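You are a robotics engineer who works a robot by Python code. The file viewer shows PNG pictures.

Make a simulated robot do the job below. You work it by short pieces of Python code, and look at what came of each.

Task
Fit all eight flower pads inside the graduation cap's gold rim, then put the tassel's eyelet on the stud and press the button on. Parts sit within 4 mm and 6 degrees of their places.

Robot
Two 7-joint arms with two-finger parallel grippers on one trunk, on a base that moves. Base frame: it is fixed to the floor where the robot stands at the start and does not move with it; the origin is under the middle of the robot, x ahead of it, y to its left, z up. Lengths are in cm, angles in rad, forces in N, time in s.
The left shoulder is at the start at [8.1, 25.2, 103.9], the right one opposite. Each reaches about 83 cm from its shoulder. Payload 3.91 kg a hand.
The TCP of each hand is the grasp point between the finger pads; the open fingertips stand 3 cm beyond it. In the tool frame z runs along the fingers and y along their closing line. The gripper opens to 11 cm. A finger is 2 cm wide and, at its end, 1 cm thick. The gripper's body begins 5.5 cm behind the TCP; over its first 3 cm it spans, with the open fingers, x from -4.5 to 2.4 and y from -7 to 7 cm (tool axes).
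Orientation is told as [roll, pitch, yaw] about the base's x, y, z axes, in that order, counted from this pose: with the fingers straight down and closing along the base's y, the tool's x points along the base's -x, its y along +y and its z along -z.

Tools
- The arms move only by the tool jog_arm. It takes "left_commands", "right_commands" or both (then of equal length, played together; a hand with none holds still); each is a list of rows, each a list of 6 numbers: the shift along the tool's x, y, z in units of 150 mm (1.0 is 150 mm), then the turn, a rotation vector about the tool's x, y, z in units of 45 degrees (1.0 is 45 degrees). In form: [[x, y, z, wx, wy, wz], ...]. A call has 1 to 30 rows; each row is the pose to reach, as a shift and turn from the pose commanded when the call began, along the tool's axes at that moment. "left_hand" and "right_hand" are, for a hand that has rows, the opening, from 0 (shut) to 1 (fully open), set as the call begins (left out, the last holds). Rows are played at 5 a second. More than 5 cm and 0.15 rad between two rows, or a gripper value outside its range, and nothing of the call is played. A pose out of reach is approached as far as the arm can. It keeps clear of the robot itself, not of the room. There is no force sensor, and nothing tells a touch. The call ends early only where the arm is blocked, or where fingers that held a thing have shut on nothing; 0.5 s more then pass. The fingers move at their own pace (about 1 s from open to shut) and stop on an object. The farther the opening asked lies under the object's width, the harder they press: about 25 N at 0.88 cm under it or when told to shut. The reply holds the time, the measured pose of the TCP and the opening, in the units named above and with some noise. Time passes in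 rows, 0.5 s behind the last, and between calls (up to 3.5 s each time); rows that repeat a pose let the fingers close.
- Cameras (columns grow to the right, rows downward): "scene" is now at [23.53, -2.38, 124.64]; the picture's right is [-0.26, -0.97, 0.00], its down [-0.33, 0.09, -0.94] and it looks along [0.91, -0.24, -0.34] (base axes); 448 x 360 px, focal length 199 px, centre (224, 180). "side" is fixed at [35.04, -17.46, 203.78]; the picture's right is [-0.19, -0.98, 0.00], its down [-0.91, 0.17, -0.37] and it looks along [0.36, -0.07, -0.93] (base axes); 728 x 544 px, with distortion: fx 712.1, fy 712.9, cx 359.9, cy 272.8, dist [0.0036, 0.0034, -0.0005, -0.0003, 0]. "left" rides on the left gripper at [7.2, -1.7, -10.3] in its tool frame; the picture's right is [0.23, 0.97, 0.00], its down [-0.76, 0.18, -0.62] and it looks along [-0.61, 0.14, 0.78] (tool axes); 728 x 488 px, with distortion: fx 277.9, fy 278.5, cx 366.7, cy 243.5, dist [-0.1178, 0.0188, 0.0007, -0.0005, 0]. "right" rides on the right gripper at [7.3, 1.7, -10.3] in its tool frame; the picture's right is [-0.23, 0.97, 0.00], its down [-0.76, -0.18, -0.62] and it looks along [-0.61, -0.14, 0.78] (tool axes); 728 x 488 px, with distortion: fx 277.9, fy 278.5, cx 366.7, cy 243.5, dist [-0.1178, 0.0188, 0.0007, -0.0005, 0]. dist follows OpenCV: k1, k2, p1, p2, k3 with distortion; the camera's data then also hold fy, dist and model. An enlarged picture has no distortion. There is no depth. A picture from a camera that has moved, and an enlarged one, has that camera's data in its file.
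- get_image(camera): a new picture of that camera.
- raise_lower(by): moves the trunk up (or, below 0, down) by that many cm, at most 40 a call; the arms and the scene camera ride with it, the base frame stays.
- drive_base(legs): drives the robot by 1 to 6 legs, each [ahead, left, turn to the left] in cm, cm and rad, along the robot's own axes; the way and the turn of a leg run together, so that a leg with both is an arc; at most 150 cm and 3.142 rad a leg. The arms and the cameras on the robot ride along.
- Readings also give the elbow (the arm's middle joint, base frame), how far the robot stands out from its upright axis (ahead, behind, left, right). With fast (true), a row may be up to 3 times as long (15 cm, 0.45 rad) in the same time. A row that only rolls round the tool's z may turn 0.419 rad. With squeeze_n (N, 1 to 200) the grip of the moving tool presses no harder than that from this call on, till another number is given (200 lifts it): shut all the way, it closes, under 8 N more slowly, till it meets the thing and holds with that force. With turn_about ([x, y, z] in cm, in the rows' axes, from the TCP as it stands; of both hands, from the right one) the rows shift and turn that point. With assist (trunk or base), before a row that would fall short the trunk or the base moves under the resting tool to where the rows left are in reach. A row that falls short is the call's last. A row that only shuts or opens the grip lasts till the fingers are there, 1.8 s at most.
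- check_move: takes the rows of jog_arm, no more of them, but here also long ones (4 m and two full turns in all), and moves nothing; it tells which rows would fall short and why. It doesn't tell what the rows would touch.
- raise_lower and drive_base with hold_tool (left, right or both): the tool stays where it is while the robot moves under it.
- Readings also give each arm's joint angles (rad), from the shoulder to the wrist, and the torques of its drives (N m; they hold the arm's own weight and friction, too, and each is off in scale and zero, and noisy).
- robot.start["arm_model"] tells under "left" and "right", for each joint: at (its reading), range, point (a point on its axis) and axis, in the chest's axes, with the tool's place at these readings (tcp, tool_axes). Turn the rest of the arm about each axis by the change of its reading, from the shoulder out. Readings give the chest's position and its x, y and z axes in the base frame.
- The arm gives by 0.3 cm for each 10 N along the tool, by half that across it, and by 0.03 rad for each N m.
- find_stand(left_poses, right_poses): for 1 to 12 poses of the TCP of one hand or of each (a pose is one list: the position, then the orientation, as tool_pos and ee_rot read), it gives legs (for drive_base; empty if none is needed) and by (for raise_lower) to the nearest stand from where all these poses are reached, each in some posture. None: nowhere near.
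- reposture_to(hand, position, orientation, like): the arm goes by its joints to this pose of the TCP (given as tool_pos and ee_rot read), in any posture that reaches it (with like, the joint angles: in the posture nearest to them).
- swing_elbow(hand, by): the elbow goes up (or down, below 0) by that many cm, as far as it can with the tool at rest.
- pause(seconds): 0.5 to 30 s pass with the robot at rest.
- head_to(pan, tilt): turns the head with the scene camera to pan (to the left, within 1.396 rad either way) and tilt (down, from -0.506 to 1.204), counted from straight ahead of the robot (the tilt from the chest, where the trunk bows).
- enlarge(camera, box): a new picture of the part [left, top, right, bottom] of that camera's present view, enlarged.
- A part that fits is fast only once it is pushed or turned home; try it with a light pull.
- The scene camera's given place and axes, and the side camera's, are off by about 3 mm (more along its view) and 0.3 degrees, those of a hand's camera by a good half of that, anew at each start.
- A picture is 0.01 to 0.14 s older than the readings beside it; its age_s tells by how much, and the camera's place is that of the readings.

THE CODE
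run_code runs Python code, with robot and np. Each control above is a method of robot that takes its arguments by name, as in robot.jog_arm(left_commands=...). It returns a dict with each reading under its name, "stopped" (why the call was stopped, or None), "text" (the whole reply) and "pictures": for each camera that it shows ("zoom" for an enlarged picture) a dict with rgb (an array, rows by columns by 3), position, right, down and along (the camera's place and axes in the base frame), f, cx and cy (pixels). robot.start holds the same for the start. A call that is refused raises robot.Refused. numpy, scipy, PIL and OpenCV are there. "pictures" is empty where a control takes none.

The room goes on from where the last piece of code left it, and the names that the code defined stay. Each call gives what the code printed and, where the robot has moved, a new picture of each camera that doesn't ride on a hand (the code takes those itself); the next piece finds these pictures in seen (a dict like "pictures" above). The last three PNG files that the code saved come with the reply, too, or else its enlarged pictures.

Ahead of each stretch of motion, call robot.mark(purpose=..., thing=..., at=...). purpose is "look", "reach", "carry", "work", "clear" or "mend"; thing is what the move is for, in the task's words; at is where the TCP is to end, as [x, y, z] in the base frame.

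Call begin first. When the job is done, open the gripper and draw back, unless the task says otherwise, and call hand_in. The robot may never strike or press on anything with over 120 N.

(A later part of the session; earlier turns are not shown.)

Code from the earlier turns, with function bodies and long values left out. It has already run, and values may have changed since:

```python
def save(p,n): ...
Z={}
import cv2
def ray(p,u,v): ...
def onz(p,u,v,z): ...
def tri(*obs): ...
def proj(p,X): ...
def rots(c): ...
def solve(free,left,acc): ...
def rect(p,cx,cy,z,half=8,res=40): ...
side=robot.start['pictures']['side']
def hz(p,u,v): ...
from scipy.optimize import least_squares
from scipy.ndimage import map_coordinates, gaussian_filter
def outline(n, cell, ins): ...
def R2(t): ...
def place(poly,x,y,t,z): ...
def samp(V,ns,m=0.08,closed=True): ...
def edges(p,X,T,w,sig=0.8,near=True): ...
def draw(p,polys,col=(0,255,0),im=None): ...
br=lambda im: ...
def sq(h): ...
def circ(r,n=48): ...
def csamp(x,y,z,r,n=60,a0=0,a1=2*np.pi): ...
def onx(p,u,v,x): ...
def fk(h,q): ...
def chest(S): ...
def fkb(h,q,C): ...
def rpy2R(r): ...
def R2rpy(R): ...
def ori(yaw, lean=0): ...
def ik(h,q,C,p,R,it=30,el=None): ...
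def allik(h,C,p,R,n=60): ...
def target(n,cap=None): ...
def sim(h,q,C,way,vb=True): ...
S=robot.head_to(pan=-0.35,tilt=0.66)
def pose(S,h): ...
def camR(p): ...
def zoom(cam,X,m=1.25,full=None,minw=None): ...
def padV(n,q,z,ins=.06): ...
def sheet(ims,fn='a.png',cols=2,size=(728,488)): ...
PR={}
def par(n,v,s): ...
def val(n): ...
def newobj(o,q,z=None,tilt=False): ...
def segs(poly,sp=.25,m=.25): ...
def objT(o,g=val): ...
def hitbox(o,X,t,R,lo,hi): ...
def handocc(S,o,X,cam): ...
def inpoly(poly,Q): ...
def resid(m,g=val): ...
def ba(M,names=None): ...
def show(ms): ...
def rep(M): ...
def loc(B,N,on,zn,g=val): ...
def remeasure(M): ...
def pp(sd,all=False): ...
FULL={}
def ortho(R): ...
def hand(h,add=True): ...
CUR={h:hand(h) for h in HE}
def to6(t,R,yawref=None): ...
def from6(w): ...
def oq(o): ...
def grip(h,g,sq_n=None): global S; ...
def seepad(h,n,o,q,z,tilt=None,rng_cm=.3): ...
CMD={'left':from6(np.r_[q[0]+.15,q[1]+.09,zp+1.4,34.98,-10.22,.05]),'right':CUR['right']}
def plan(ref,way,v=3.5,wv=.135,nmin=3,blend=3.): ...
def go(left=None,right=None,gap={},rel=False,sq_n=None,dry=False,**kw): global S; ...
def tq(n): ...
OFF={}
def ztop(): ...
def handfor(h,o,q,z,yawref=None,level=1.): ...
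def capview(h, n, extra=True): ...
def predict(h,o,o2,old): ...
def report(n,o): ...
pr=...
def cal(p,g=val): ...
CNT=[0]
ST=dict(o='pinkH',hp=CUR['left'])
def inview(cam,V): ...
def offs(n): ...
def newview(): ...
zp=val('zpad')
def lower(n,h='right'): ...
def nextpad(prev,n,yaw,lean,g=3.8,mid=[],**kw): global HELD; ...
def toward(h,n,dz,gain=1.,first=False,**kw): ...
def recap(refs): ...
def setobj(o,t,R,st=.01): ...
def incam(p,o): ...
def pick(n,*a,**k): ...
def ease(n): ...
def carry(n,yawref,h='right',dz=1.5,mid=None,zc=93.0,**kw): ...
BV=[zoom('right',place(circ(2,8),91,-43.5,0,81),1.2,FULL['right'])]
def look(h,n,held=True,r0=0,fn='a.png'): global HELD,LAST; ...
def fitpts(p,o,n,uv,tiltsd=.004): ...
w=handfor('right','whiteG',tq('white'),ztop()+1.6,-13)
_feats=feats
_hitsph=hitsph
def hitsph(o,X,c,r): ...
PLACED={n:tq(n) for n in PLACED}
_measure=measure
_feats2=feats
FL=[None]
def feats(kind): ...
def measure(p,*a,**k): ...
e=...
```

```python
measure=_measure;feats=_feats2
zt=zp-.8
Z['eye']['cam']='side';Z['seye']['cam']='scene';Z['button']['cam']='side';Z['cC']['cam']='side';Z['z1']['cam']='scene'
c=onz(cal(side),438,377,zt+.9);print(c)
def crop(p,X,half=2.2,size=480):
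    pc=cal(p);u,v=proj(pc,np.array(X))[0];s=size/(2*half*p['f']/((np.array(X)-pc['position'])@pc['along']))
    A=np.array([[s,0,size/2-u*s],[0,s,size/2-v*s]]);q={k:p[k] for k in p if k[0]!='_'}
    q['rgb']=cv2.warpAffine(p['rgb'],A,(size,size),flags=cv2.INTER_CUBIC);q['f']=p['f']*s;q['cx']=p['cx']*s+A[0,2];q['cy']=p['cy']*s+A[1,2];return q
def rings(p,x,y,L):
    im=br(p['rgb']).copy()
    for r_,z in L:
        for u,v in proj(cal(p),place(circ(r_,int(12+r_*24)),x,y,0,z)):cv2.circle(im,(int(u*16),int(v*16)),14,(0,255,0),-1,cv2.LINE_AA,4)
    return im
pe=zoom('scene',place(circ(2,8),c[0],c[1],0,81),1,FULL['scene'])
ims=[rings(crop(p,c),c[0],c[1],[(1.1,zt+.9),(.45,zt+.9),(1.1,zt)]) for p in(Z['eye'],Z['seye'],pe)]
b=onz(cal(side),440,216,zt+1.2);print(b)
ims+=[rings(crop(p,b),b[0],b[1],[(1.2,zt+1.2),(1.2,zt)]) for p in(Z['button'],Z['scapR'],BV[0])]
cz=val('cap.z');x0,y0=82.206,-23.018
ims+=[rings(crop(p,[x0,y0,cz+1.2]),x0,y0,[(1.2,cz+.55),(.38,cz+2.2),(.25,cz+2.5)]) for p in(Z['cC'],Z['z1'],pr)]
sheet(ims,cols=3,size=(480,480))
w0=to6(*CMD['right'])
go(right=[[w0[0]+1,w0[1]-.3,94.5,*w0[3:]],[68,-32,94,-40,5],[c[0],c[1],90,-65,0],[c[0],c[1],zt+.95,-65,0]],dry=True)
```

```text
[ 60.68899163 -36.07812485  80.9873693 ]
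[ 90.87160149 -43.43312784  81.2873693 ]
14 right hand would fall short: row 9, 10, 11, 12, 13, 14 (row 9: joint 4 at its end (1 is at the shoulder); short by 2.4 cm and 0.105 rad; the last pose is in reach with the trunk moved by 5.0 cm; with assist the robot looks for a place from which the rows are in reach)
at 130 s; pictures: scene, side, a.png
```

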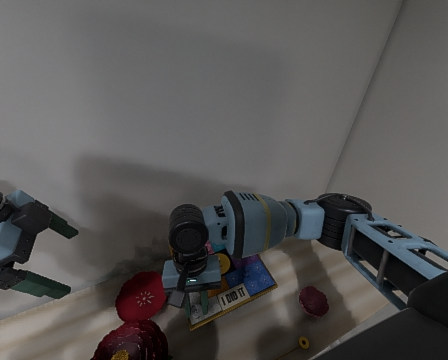

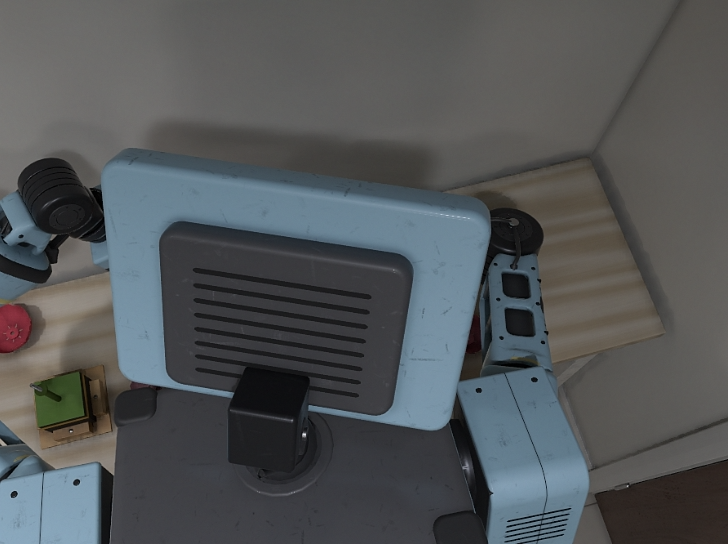

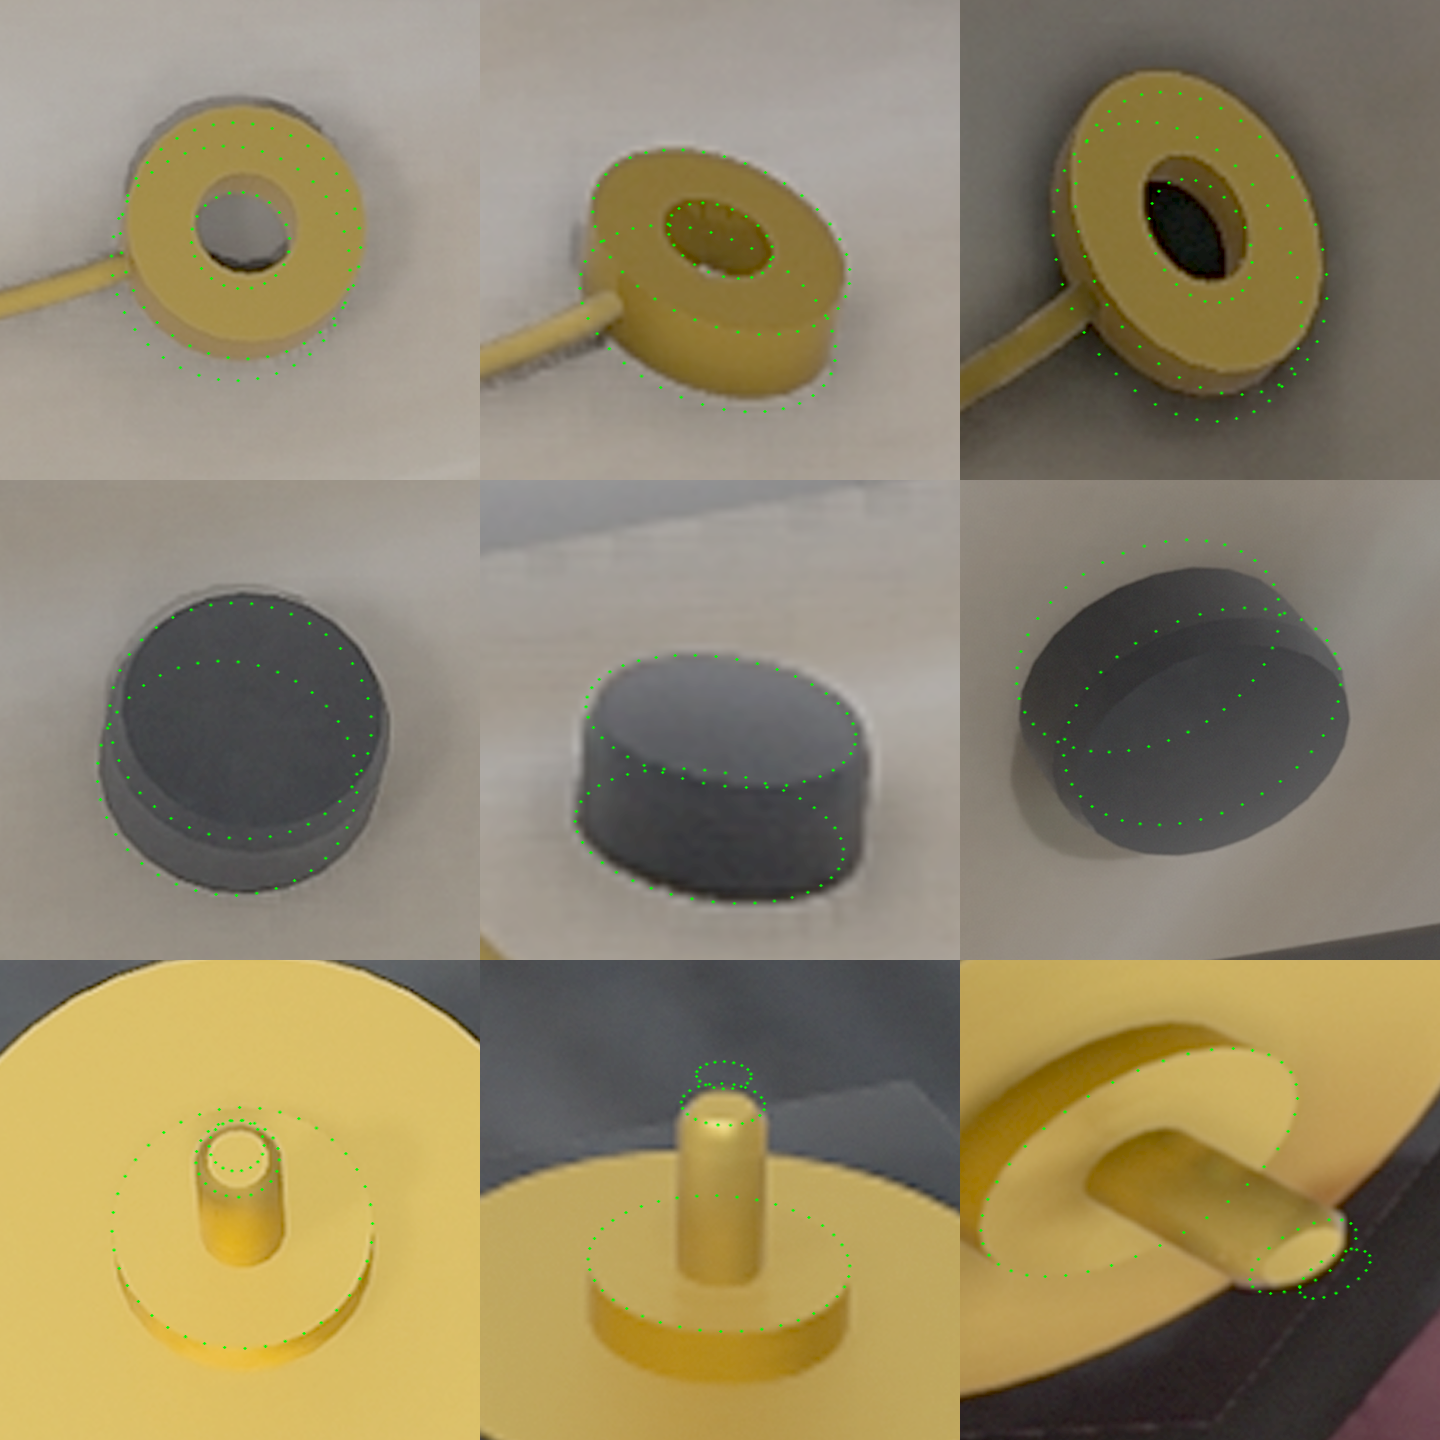

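```python
E=np.array([60.85,-36.15]);C=chest(S)
for yaw,lean in[(-65,0),(-55,0),(-55,8),(-60,12)]:
    print(yaw,lean);way=[[w0[0]+1,w0[1]-.3,94,*w0[3:]],[68,-30,93.5,-40,12],[63.5,-35,85.5,yaw,lean],[E[0],E[1],zt+2.2,yaw,lean],[E[0],E[1],zt+.95,yaw,lean]]
    go(right=way,dry=True)
    sim('right',S['right_joint angles'],C,[('',tuple(CUR['right'][0]),-12,18)]+[('w' if i>2 else '',tuple(from6(np.r_[w,0][:6])[0]),w[3],w[4]) for i,w in enumerate(way)])
```

```text
-65 0
13 right hand would fall short: row 10, 11, 12, 13 (row 10: joint 4 at its end (1 is at the shoulder); short by 2.1 cm and 0.087 rad; the last pose is in reach with the trunk moved by 5.0 cm; with assist the robot looks for a place from which the rows are in reach)
w          [ 0.22  0.67 -0.4   2.51  0.62 -2.01  1.99] el [ 42. -57.  92.] wr [ 62. -36. 103.] j6ax [ 0.8 -0.7 -0. ] 92 -61 FAIL
w          [ 0.15  0.61 -0.35  2.51  0.53 -2.01  1.9 ] el [ 39. -55.  91.] wr [ 61. -36. 102.] j6ax [ 0.7 -0.7 -0. ] 91 -57 FAIL
-55 0
13 right hand would fall short: row 10, 11, 12, 13 (row 10: joint 4 at its end (1 is at the shoulder); short by 2.1 cm and 0.07 rad; the last pose is in reach with the trunk moved by 5.0 cm; with assist the robot looks for a place from which the rows are in reach)
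w          [ 0.22  0.67 -0.4   2.51  0.62 -2.01  1.81] el [ 42. -57.  92.] wr [ 62. -36. 103.] j6ax [ 0.8 -0.7 -0. ] 92 -64 FAIL
w          [ 0.15  0.61 -0.35  2.51  0.53 -2.01  1.73] el [ 39. -55.  91.] wr [ 61. -36. 102.] j6ax [ 0.7 -0.7 -0. ] 91 -57 FAIL
-55 8
13 every row is in reach
w          [ 1.16  1.23 -1.47  2.51  1.02 -1.33  2.26] el [ 53. -67. 110.] wr [ 63. -39. 103.] j6ax [ 1.  -0.3 -0.1] 110 -67 
w          [ 1.14  1.22 -1.48  2.49  0.99 -1.31  2.26] el [ 53. -67. 109.] wr [ 63. -39. 102.] j6ax [ 1.  -0.3 -0.1] 109 -67 
-60 12
13 every row is in reach
w          [ 1.14  1.27 -1.44  2.49  1.09 -1.25  2.27] el [ 52. -68. 110.] wr [ 63. -40. 103.] j6ax [ 0.9 -0.3 -0.2] 110 -68 
w          [ 1.12  1.26 -1.45  2.46  1.06 -1.23  2.27] el [ 52. -68. 110.] wr [ 63. -40. 102.] j6ax [ 0.9 -0.3 -0.2] 110 -68
at 130 s; pictures: scene, side
```

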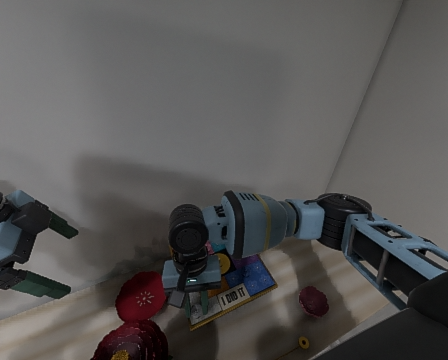

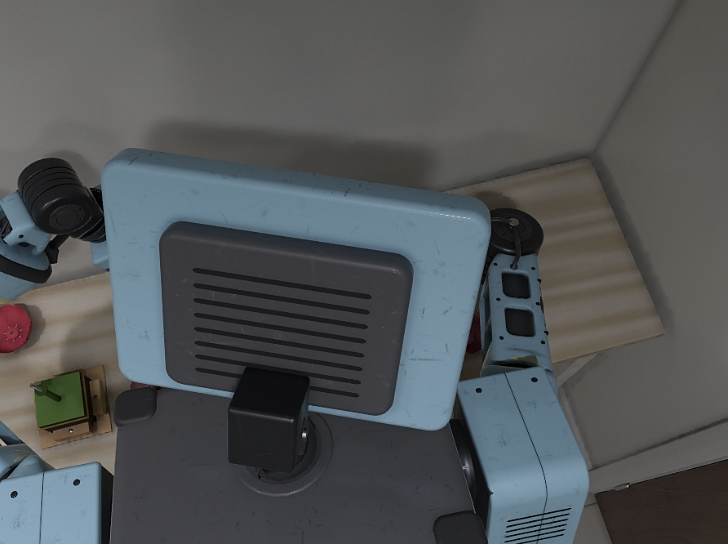

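```python
robot.mark(purpose='clear',thing='white flower pad',at=[74,-15,96])
grip('right',3.8)
robot.mark(purpose='reach',thing="tassel's eyelet",at=[E[0],E[1],zt+3.15])
go(right=[[w0[0]+1,w0[1]-.3,94,*w0[3:]],[71,-35.5,93,-65,3]])
look('right','white',held=False,r0=0,fn='b.png');PLACED['white']=tq('white');HELD=None
old={h:hand(h,False) for h in CUR}
S=robot.drive_base(legs=[[-8,0,0]]);print(S['stopped'],S['robot x, y, heading'],S['stands out'])
for h in CUR:
    CUR[h]=hand(h);CMD[h]=CUR[h];print(to6(*CUR[h]).round(2))
FULL['scene']=robot.get_image(camera='scene')['pictures']['scene'];FULL['scene']['cam']='scene'
go(right=[[E[0],E[1],88,-75,0],[E[0],E[1],zt+2.8,-75,0]],gap={'right':4.0})
p=zoom('right',place(circ(3,8),*E,0,zt+.8),1,FULL['right'])
sheet([br(FULL['right']['rgb']),rings(p,*E,[(1.1,zt+.8),(.475,zt+.8)])])
```

```text
gap 3.8 None moved [ 0.    0.18 -0.   -0.03 -0.14 -0.08]
right 11 rows; at [ 71.21 -35.63  93.01 -64.97   3.3    0.11] err [ 0.21 -0.13  0.01  0.03  0.3   0.11] vs cmd [ 0.21 -0.13  0.01  0.03  0.3   0.11] gap 3.8 elbow [59.35, -64.65, 112.65] q [ 1.5   1.08 -1.28  2.38  1.4  -1.6   2.4 ]
left cap 121/121 0.006 | left whi 113/113 0.009 | scene cap 187/192 0.015 | scene whi 160/160 0.008 nuis 0.8 sd [0.01 0.01 0.02]
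white off (cap axes) [0.066 0.024] deg 0.05 corner max [0.07  0.029] height -0.01 0.03
None [29.81, -11.53, 0.003] [51.3, 28.0, 55.6, 60.0]
[ 74.21   5.02 106.08 -84.8  -17.94  -0.15]
[ 63.32 -35.5   92.97 -64.74   3.28   0.18]
right 6 rows; at [ 60.71 -36.02  83.07 -74.88   0.04  -0.08] err [-0.14  0.13  0.19  0.12  0.04 -0.08] vs cmd [-0.14  0.13  0.19  0.12  0.04 -0.08] gap 4.11 elbow [49.57, -64.15, 108.04] q [ 1.27  1.06 -1.42  2.35  1.05 -1.49  2.6 ]
at 136 s; pictures: scene, side, b.png, a.png
```

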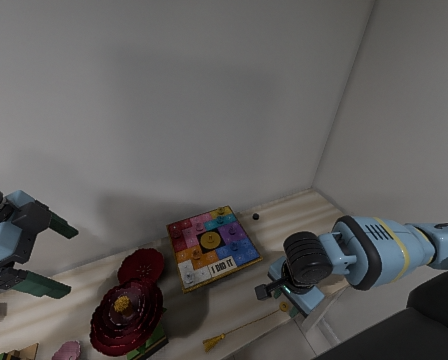

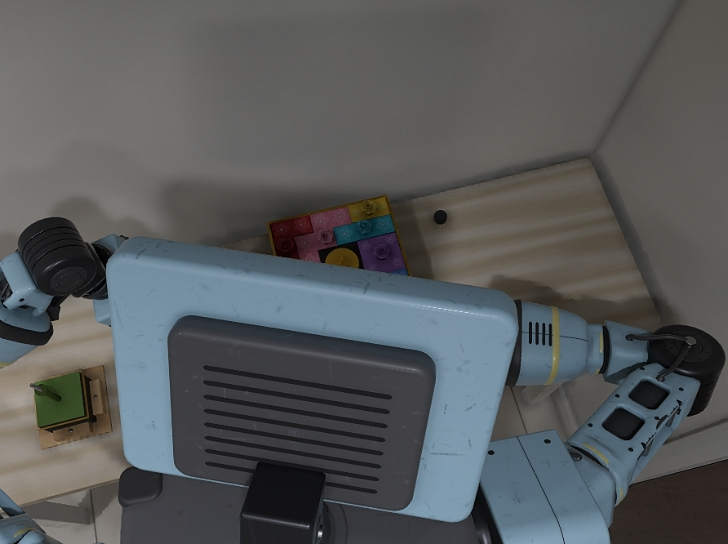

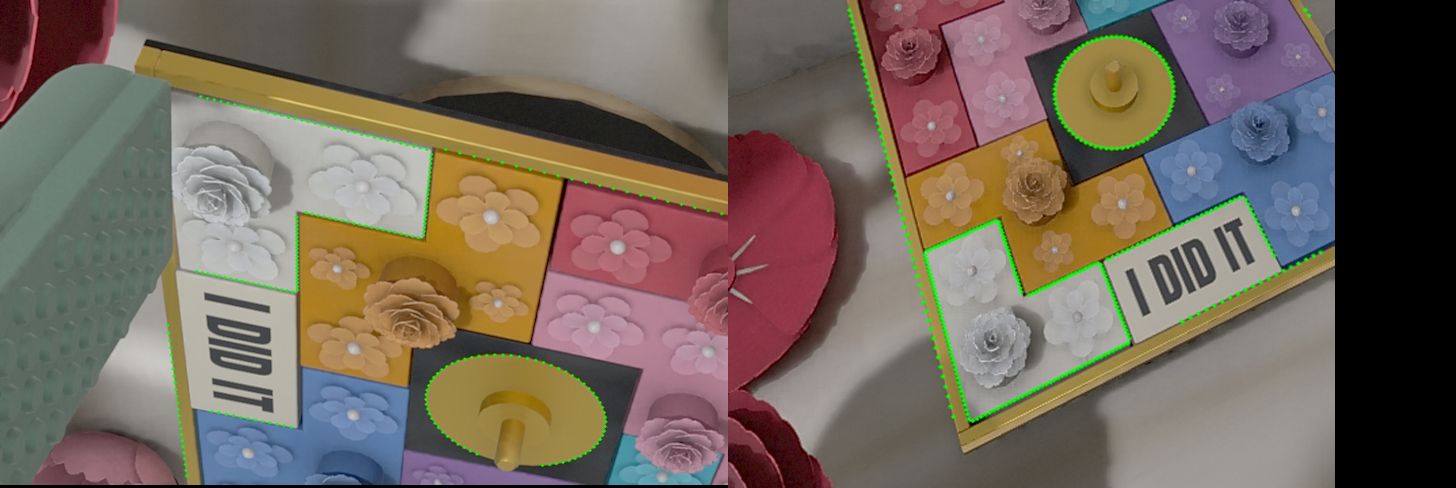

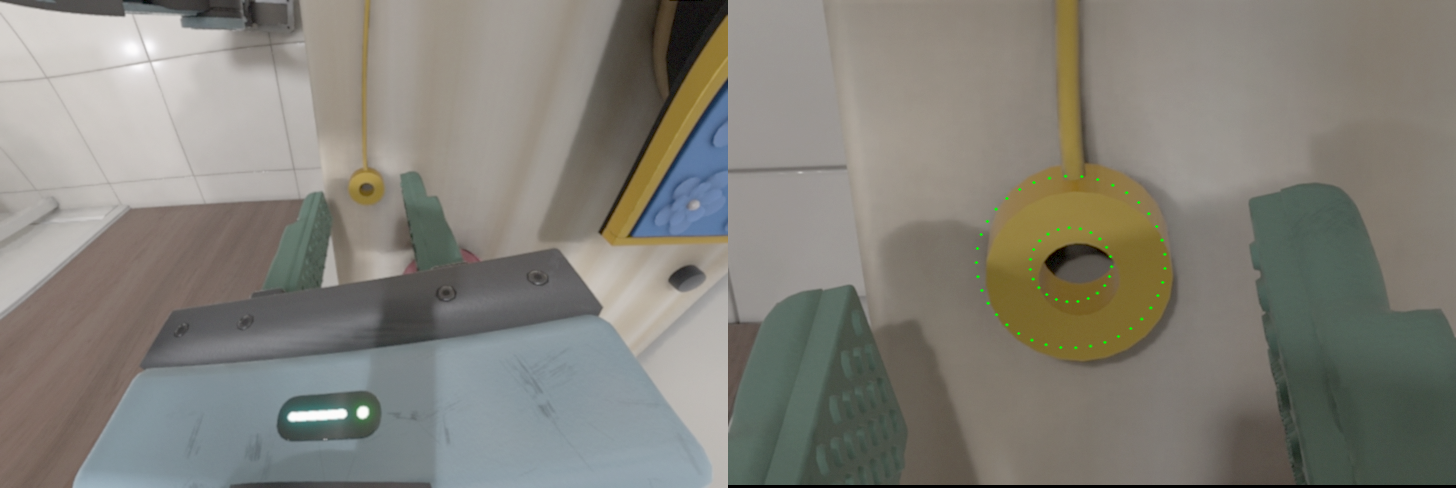

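```python
for n_,v_ in dict(eo=1.1,ei=.475,eh=-.8,bo=1.3,bt=1.16,bc=-.14,bh=-1.2).items():par(n_,v_,.04)
RF=dict(eye=[('eo','zero',0,1),('eo','eh',1,1),('ei','zero',0,-1)],btn=[('bt','zero',1,1),('bo','bh',1,1),('bo','bc',-1,1)])
def mround(p,o,kind,occ=True,ws=(.25,.15,.08,.05)):
    if '_g' not in p: p['_g']=gaussian_filter(np.sqrt(p['rgb'].astype(float)+4)*16,(.8,.8,0))
    pc=cal(p);t,R=objT(o);cp=pc['position'];F=[];ppc=p['f']/((t-cp)@pc['along']);H,W=p['rgb'].shape[:2]
    for on,zn,rule,sg in RF[kind]:
        N=circ(1,int(val(on)*60));B=N*0;Xl=loc(B,N,on,zn);X=Xl@R.T+t;d=(cp-t)@R-Xl;fc=sg*(d[:,:2]*N).sum(1)/d[:,2]
        k={0:fc*0==0,-1:(fc<0)&(fc>-1),1:fc>.1}[rule]
        if occ:k&=~handocc(S,cp,X,p['cam'])
        if k.any():F.append((B[k],N[k],on,zn))
    if not F or sum(len(f[0]) for f in F)<12:return None
    Xl=np.vstack([loc(*f) for f in F]);T=np.vstack([np.c_[-f[1][:,1],f[1][:,0],0*f[1][:,0]] for f in F])@R.T;X=Xl@R.T+t;d=np.zeros(3)+1e-3
    for w in ws:
        e,nn,g=edges(pc,X+d,T,max(2,round(w*ppc)));ok=g>1.2
        d=least_squares(lambda d:np.r_[((proj(pc,X+d)-e)*nn).sum(1)[ok]/ppc/(w/3),d[2]/.1],d,loss='cauchy').x
    ok&=abs(((proj(pc,X+d)-e)*nn).sum(1)/ppc)<.05;out=[];i=0
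    for B,N,on,zn in F:
        k=ok[i:i+len(B)]
        if k.any():out.append((B[k],N[k],on,zn,e[i:i+len(B)][k],nn[i:i+len(B)][k]))
        i+=len(B)
    return dict(p=p,o=o,F=out,ppc=ppc,d=d,n=int(ok.sum()),tot=len(ok)) if out else None
newobj('eye',[*E,0],zt+.8);par('eye.z',zt+.8,.05);p['vw'],nm=newview();pe['vw'],nm2=newview()
ms=[mround(p,'eye','eye')]+[mround(k,'eye','eye',False) for k in(Z['eye'],pe)]
sd=ba(ms,['eye.x','eye.y','eye.z','eo','ei','eh']+nm+nm2);rep(ms);pp(sd);ims=[show(ms[0])]
del p['vw'];newobj('eye2',oq('eye'),zt+.8);par('eye2.z',zt+.8,.1);m=mround(p,'eye2','eye');sd=ba([m],['eye2.x','eye2.y','eye2.z']);pp(sd)
t=objT('eye2')[0];assert abs(t[2]-zt-.8)<.25
go(right=[[t[0],t[1],t[2]-.8+.95,-75,0]],rel=True,v=1.5)
p=zoom('right',place(circ(3,8),*E,0,zt+.8),1,FULL['right']);newobj('eye3',oq('eye2'),t[2]);par('eye3.z',t[2],.1);m=mround(p,'eye3','eye');sd=ba([m],['eye3.x','eye3.y','eye3.z']);rep([m]);ims.append(show(m))
k=CUR['right'][1].T@(objT('eye3')[0]-CUR['right'][0]);print('top in tool',k.round(2))
if m['n']>.7*m['tot'] and abs(k[0])<.3 and abs(k[1])<.4 and k[2]<2.52:
    grip('right',0,18)
    p=zoom('right',place(circ(3,8),*E,0,zt+.8),1,FULL['right']);t=objT('eye3')[0];th,Rh=CUR['right'];t=t-Rh[:,1]*((t-th)@Rh[:,1]-.06)
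    newobj('eyeG',[*t[:2],0],t[2]);par('eyeG.z',t[2],.05);m=mround(p,'eyeG','eye');ba([m],['eyeG.x','eyeG.y','eyeG.z']);rep([m]);ims+=[show(m),br(FULL['right']['rgb'])]
    print('top in tool',(Rh.T@(objT('eyeG')[0]-th)).round(2))
sheet(ims)
```

```text
right eye 120 / 120 d [ 0.1  -0.23 -0.09] rms 0.006
side eye 117 / 118 d [ 0.13 -0.12 -0.59] rms 0.006
scene eye 119 / 120 d [ 0.01 -0.05 -0.05] rms 0.007
eye.x 60.8583±0.0116, eye.y -36.1811±0.0093, eye.z 80.8830±0.0471, eo 1.0965±0.0033, ei 0.4638±0.0046, eh -0.7977±0.0202, v195.t0 -0.0779±0.0341, v195.t1 -0.1105±0.0389, v195.t2 -0.0872±0.0659, v195.r0 0.0008±0.0019, v195.r1 -0.0006±0.0019, v195.r2 -0.0001±0.0020, v196.t0 0.0071±0.0794, v196.t1 0.0111±0.0847, v196.t2 0.0202±0.0875, v196.r0 0.0001±0.0013, v196.r1 -0.0000±0.0016, v196.r2 -0.0000±0.0017
eye2.x 60.9518±0.0059, eye2.y -36.3405±0.0266, eye2.z 80.8708±0.0533
right 4 rows; at [ 61.15 -36.4   81.02 -74.88   0.01  -0.1 ] err [ 0.2  -0.06 -0.    0.12  0.01 -0.1 ] vs cmd [ 0.06  0.07  0.18  0.24  0.05 -0.19] gap 4.11 elbow [49.43, -64.24, 107.71] q [ 1.26  1.06 -1.46  2.31  1.01 -1.44  2.58]
right eye3 116 / 117 d [ 0.13 -0.02 -0.08] rms 0.006
top in tool [ 0.07 -0.05  2.41]
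gap 2.03 None moved [ 0.   -0.01 -0.   -0.   -0.    0.02]
right eyeG 80 / 81 d [ 0.04 -0.    0.03] rms 0.008
top in tool [0.06 0.09 2.4 ]
at 139 s; pictures: scene, side, a.png
```

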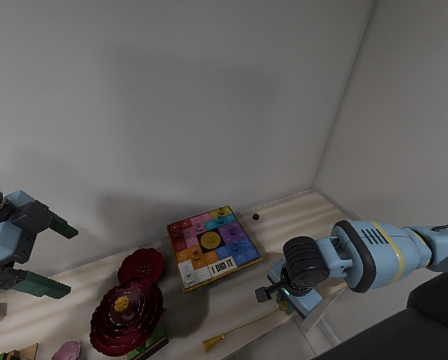

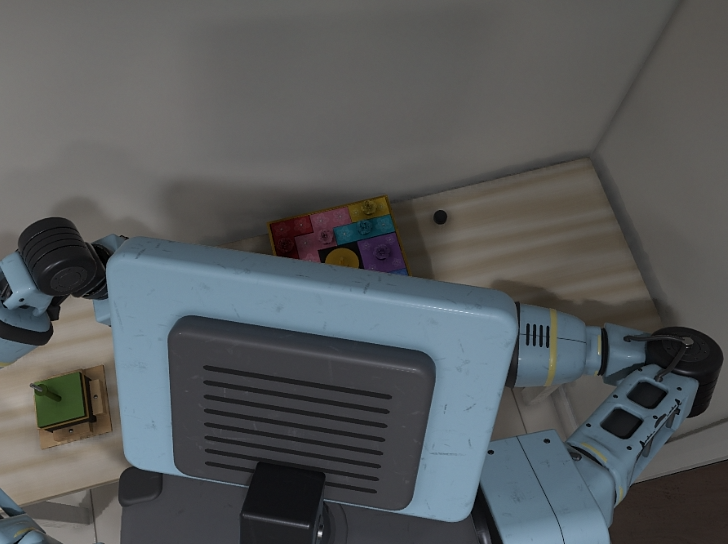

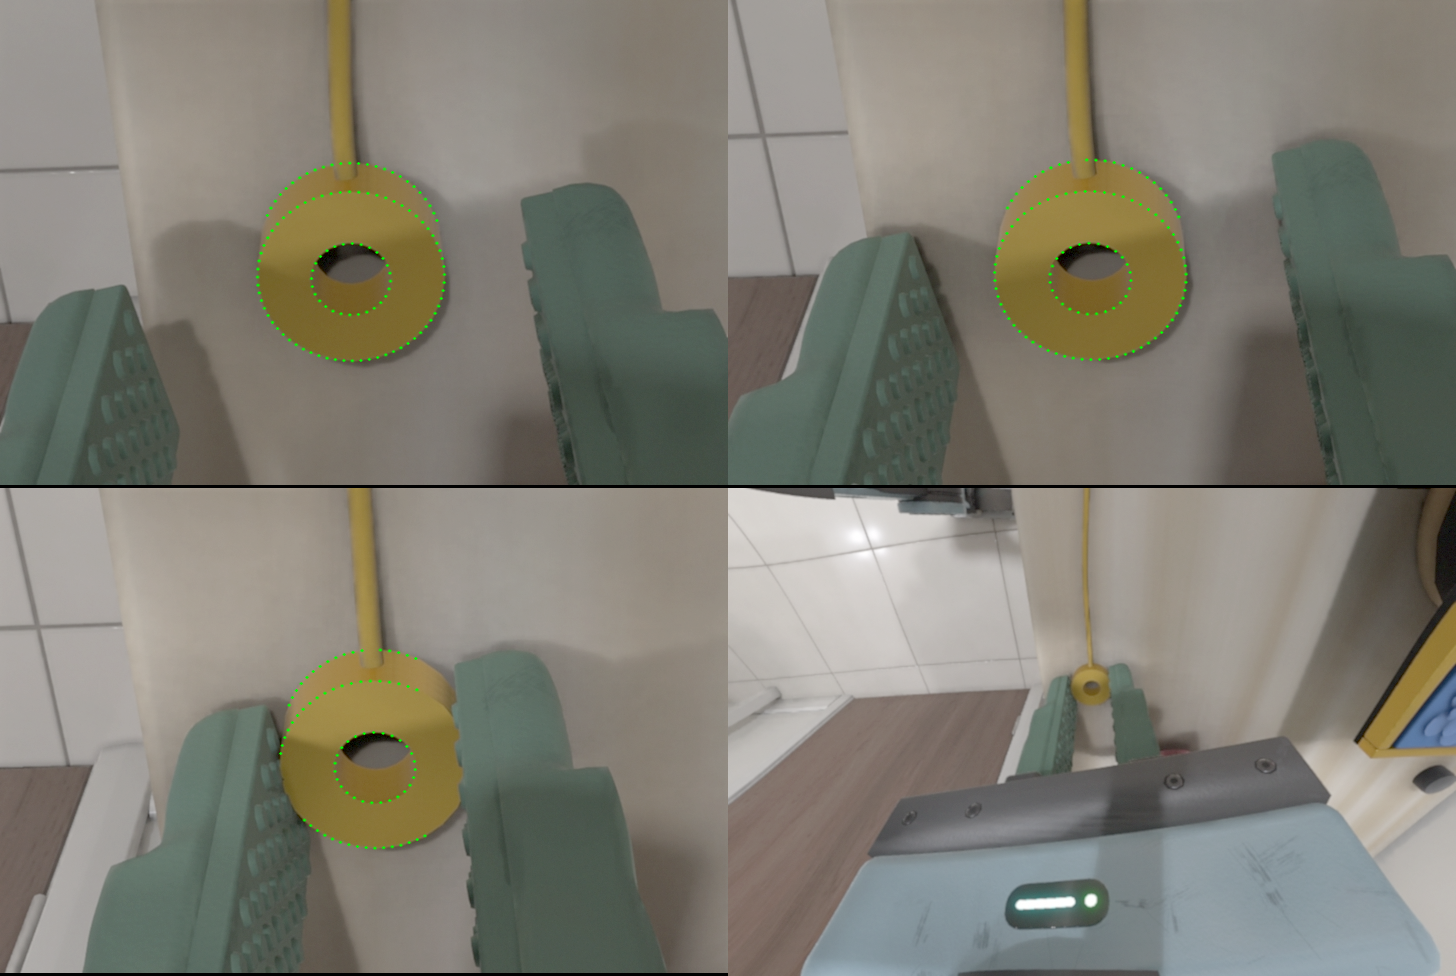

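```python
ST.update(o='eyeG',hp=CUR['right'],inc=incam(FULL['right'],'eyeG'))
def stud(): return np.array([val('cap.x'),val('cap.y'),val('cap.z')])
def lookr(kind,fn='a.png',cams=('left','scene')):
    global HELD,LAST
    HELD=None;CNT[0]+=1;o=f'{kind}_{CNT[0]}';names=[o+'.'+k for k in'xyzuv'];ps=[];mc=[]
    for cam in('right',)+cams:
        v,nm=newview();names+=nm
        p=zoom(cam,np.vstack([place(circ(3.2,8),*oq('cap'),val('cap.z')),stud()+[0,0,4.5]]),1.05,FULL[cam]);p['vw']=v;ps.append(p)
        pw=zoom(cam,place(sq(11),*oq('cap'),val('cap.z')),1,FULL[cam]) if cam!='right' else robot.enlarge(camera=cam,box=[130,0,620,328])['pictures']['zoom']
        pw['cam']=cam;pw['vw']=v
        m=measure(p,'cap','cap',S,rng_cm=.3)
        if m:ba([m],nm)
        mc.append([m for m in(measure(p,'cap','cap',S,rng_cm=0),measure(pw,'cap','cap',S,rng_cm=0)) if m]);ba(mc[-1],nm)
    pc=cal(ps[0]);Rc=camR(pc);setobj(o,pc['position']+Rc@ST['inc'][0],Rc@ST['inc'][1],.03);PR[o+'.z'][2]=.08
    m=mround(ps[0],o,kind,ws=(.12,.08,.05));ba([m],names[:5])
    mo=[mround(p,o,kind,ws=(.1,.06,.05)) for p in ps];mo=[m if m and m['n']>.6*m['tot'] else None for m in mo]
    fl=[m for m in mo if m]+[m for a in mc for m in a];sd=ba(fl,names);LAST=fl
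    print(' | '.join(f"{m['p']['cam']} {m['o'][:3]} {m['n']}/{m['tot']} {np.sqrt(np.mean(resid(m)**2)):.3f}" for m in fl),'sd',np.round([sd[k] for k in names[:5]],3))
    t,R=objT(o);d=t+R[:,2]*val(kind[0]+'h')-stud();ST.update(o=o,d=d,ps=ps)
    print('bottom centre from the disc',d.round(3),'top',(t-stud()).round(3),'tilt',np.degrees([val(o+'.u'),val(o+'.v')]).round(1),'slip',(incam(ps[0],o)[0]-ST['inc'][0]).round(3))
    sheet([show([k for k in a[:1]+[m] if k and k['p'] is p]) if (m or (a and a[0]['p'] is p)) else br(p['rgb']) for a,m,p in zip(mc,mo,ps)]+[br(FULL['right']['rgb'])],fn);return d
w=handfor('right','eyeG',np.r_[stud()[:2],np.radians(91)],val('cap.z')+3.45,16);print(w.round(2))
robot.mark(purpose='carry',thing="tassel's eyelet",at=[w[0],w[1],val('cap.z')+3.75])
go(right=[[62.5,-34,89,-65,0],[68.5,-24.5,93.5,-5,0],[w[0],w[1],93,*w[3:]],w],v=2.6,blend=3)
lookr('eye')
```

```text
Traceback (most recent call last):
  File "code72", line 22, in <module>
    w=handfor('right','eyeG',np.r_[stud()[:2],np.radians(91)],val('cap.z')+3.45,16);print(w.round(2))
  File "code26", line 7, in handfor
    Rt=Rot.from_rotvec((1-level)*np.array([val(o+'.u'),val(o+'.v'),0])).as_matrix()@Rot.from_euler('z',q[2]).as_matrix();D=Rt@R.T
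                                           ~~~^^^^^^^^
  File "code18", line 3, in val
    def val(n): return PR[n][0]
                       ~~^^^
KeyError: 'eyeG.u'
at 139 s; pictures: none, as the robot has not moved
```

```python
par('eyeG.u',0,.01);par('eyeG.v',0,.01)
w=handfor('right','eyeG',np.r_[stud()[:2],np.radians(91)],val('cap.z')+3.45,16);print(w.round(2))
robot.mark(purpose='carry',thing="tassel's eyelet",at=[w[0],w[1],val('cap.z')+3.75])
go(right=[[62.5,-34,89,-65,0],[68.5,-24.5,93.5,-5,0],[w[0],w[1],93,*w[3:]],w],v=2.6,blend=3)
lookr('eye')
```

```text
[ 82.4  -23.16  90.93  16.12   0.    -0.08]
right 19 rows; at [ 82.24 -23.11  90.97  16.14  -0.05  -0.17] err [-0.16  0.05  0.03  0.02 -0.05 -0.09] vs cmd [-0.16  0.05  0.03  0.02 -0.05 -0.09] gap 2.03 elbow [64.92, -48.85, 112.13] q [ 1.68  0.46 -1.44  1.55  1.35 -1.59  0.8 ]
right eye 82/83 0.007 | right cap 9/48 0.227 | right cap 68/184 0.034 | left cap 162/163 0.006 | left cap 274/285 0.011 | scene cap 107/111 0.009 | scene cap 164/181 0.014 sd [0.029 0.013 0.052 0.017 0.012]
bottom centre from the disc [-0.193 -0.099  2.187] top [-0.199 -0.094  2.985] tilt [-0.4 -0.4] slip [ 0.     0.    -0.016]
at 144 s; pictures: scene, side, a.png
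```

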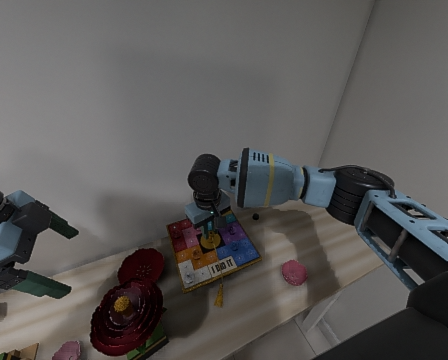

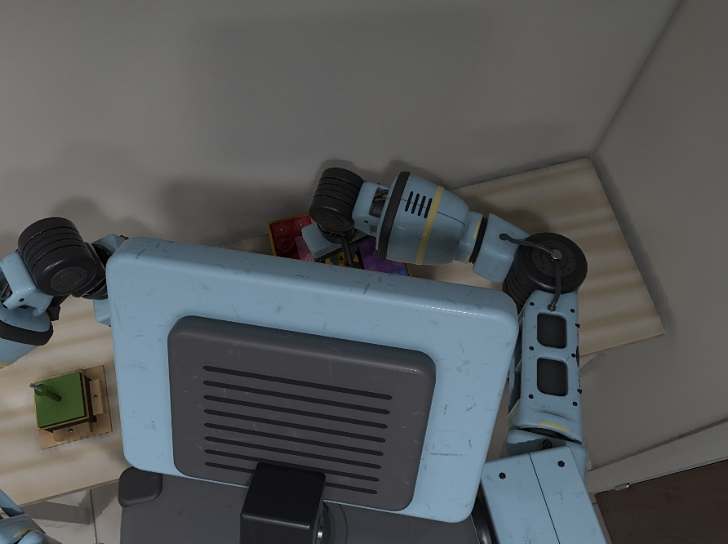

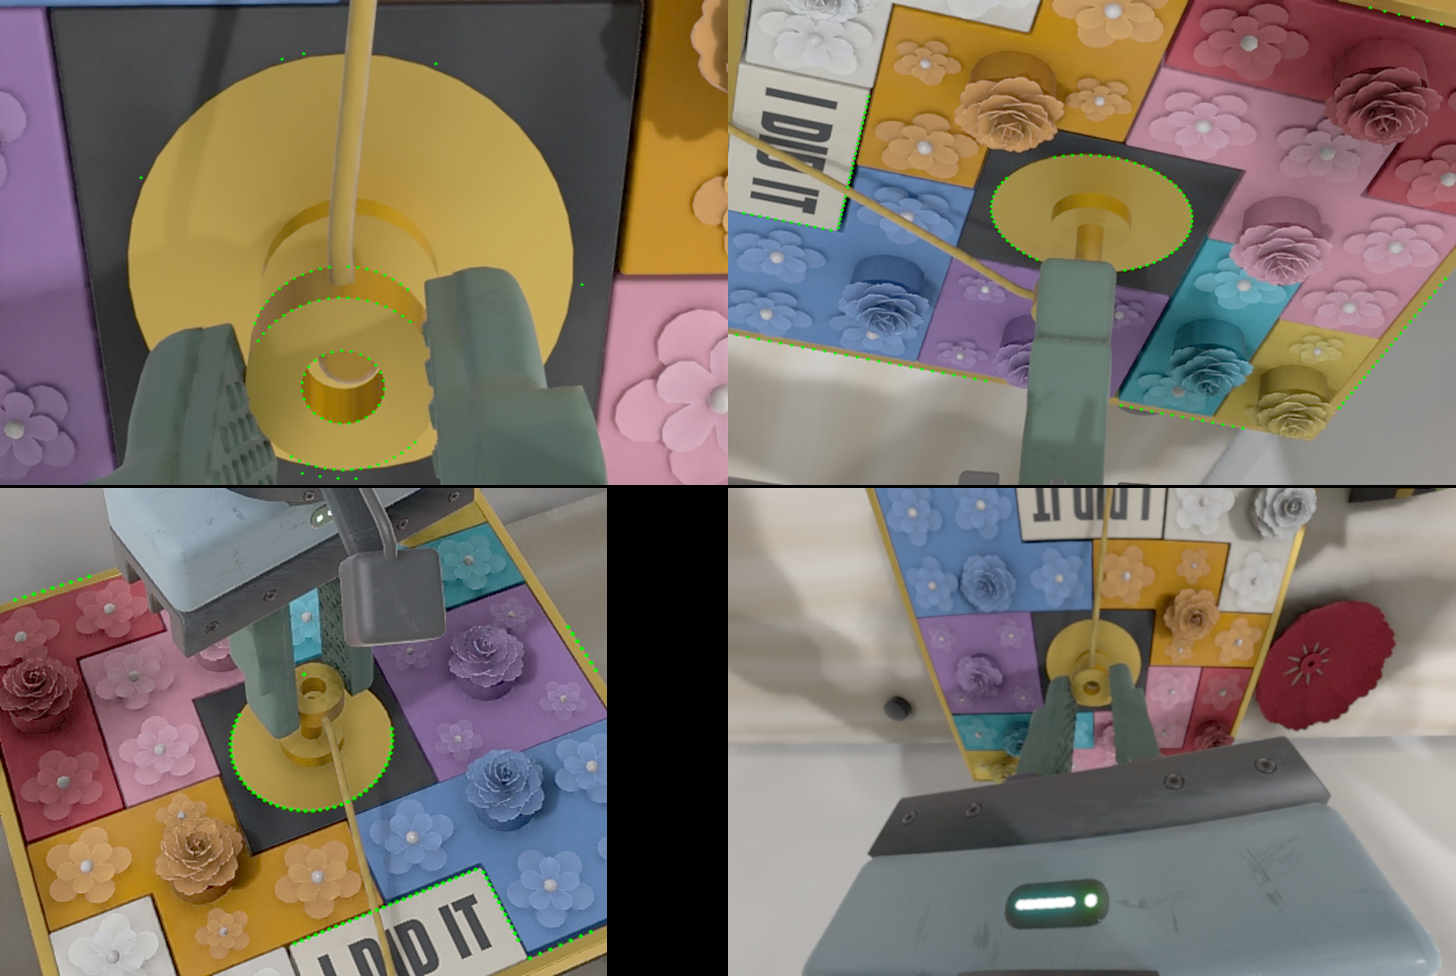

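```python
def fitview(p,nm):
    v=p['vw'];best=(-1,[0]*6)
    for st in ([(0,0),(.12,0),(-.12,0),(0,.12),(0,-.12),(.15,.15),(.15,-.15),(-.15,.15),(-.15,-.15)]):
        for k in nm:PR[k][0]=0
        PR[v+'.t0'][0],PR[v+'.t1'][0]=st;m=measure(p,'cap','cap',S,rng_cm=0)
        if not m:continue
        ba([m],nm);sc=(abs(resid(m))<.025).sum()/m['tot']
        if sc>best[0]:best=(sc,[val(k) for k in nm])
        if sc>.88:break
    for k,x in zip(nm,best[1]):PR[k][0]=x
_handocc=handocc;RM=[False]
def handocc(S,o,X,cam):
    m=_handocc(S,o,X,cam)
    if RM[0]:t,R=CUR['right'];m|=_hitsph(o,X,t+R[:,2]*2.7,1.5)
    return m
def lookr(kind,fn='a.png',cams=('left','scene')):
    global HELD,LAST
    HELD=None;CNT[0]+=1;o=f'{kind}_{CNT[0]}';names=[o+'.'+k for k in'xyzuv'];ps=[];mc=[];RM[0]=True
    for cam in('right',)+cams:
        v,nm=newview();names+=nm
        p=zoom(cam,np.vstack([place(circ(3.2,8),*oq('cap'),val('cap.z')),stud()+[0,0,4.5]]),1.05,FULL[cam]);p['vw']=v;ps.append(p)
        pw=zoom(cam,place(sq(11),*oq('cap'),val('cap.z')),1,FULL[cam]) if cam!='right' else robot.enlarge(camera=cam,box=[130,0,620,328])['pictures']['zoom']
        pw['cam']=cam;pw['vw']=v;fitview(pw,nm)
        mc.append([m for m in(measure(p,'cap','cap',S,rng_cm=0),measure(pw,'cap','cap',S,rng_cm=0)) if m]);ba(mc[-1],nm)
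    RM[0]=False
    pc=cal(ps[0]);Rc=camR(pc);setobj(o,pc['position']+Rc@ST['inc'][0],Rc@ST['inc'][1],.03);PR[o+'.z'][2]=.08
    m=mround(ps[0],o,kind,ws=(.12,.08,.05));ba([m],names[:5])
    mo=[mround(p,o,kind,occ=p['cam']!='scene',ws=(.1,.06,.05)) for p in ps];mo=[m if m and m['n']>.6*m['tot'] else None for m in mo]
    fl=[m for m in mo if m]+[m for a in mc for m in a];sd=ba(fl,names);LAST=fl
    print(' | '.join(f"{m['p']['cam']} {m['o'][:3]} {m['n']}/{m['tot']} {np.sqrt(np.mean(resid(m)**2)):.3f}" for m in fl),'sd',np.round([sd[k] for k in names[:5]],3))
    t,R=objT(o);d=t+R[:,2]*val(kind[0]+'h')-stud();ST.update(o=o,d=d,ps=ps)
    print('bottom centre from the disc',d.round(3),'top',(t-stud()).round(3),'tilt',np.degrees([val(o+'.u'),val(o+'.v')]).round(1),'slip',(incam(ps[0],o)[0]-ST['inc'][0]).round(3))
    sheet([show([k for k in a[:1]+[m] if k and k['p'] is p]) if (m or (a and a[0]['p'] is p)) else br(p['rgb']) for a,m,p in zip(mc,mo,ps)]+[br(FULL['right']['rgb'])],fn);return d
lookr('eye')
```

```text
right eye 82/83 0.010 | scene eye 101/121 0.015 | right cap 40/41 0.009 | right cap 177/179 0.021 | left cap 162/163 0.007 | left cap 271/284 0.011 | scene cap 106/108 0.008 | scene cap 164/178 0.014 sd [0.022 0.008 0.035 0.013 0.008]
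bottom centre from the disc [-0.401 -0.077  2.747] top [-0.408 -0.076  3.545] tilt [-0.  -0.5] slip [-0.003 -0.001 -0.019]
at 144 s; pictures: a.png
```

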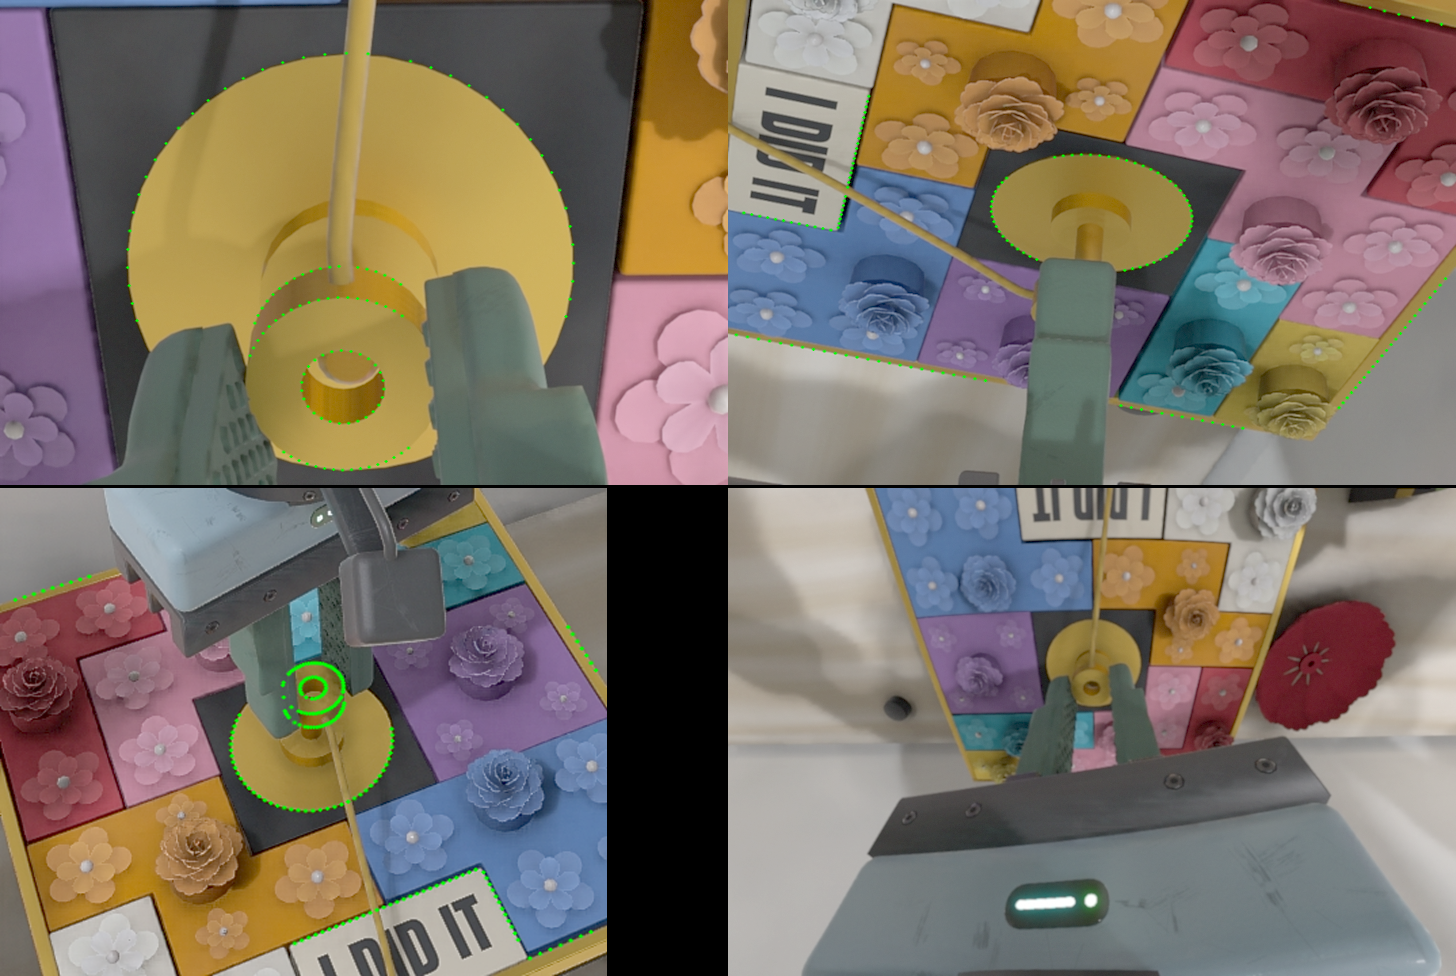

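```python
def onto(z,gain=1.,first=False,off=(0,0),**kw):
    w0=to6(*CUR['right']);d=ST['d'];w=w0+np.r_[-(d[:2]-off)*gain,z-d[2],0,0,0];way=[w]
    if first:w1=w.copy();w1[2]=w0[2]-.05;way=[w1,w]
    go(right=way,rel=True,blend=.05,**kw)
onto(2.25,v=1);d=lookr('eye')
if np.linalg.norm(d[:2])<.12 and max(np.sqrt(np.mean(resid(m)**2)) for m in LAST)<.035:
    onto(1.7,.9,True,v=.4);d=lookr('eye')
```

```text
right 3 rows; at [ 82.62 -22.95  90.48  16.04   0.06  -0.2 ] err [-0.01  0.09  0.   -0.1   0.11 -0.02] vs cmd [-0.18  0.13  0.04 -0.08  0.06 -0.12] gap 2.03 elbow [65.28, -48.15, 112.26] q [ 1.68  0.44 -1.44  1.52  1.34 -1.59  0.78]
right eye 81/83 0.008 | scene eye 98/121 0.015 | right cap 43/43 0.013 | right cap 144/145 0.019 | left cap 153/154 0.007 | left cap 264/275 0.011 | scene cap 107/109 0.008 | scene cap 163/179 0.014 sd [0.023 0.008 0.035 0.013 0.008]
bottom centre from the disc [0.175 0.069 2.206] top [0.169 0.075 3.003] tilt [-0.4 -0.4] slip [-0.003 -0.008  0.01 ]
at 146 s; pictures: scene, side, a.png
```

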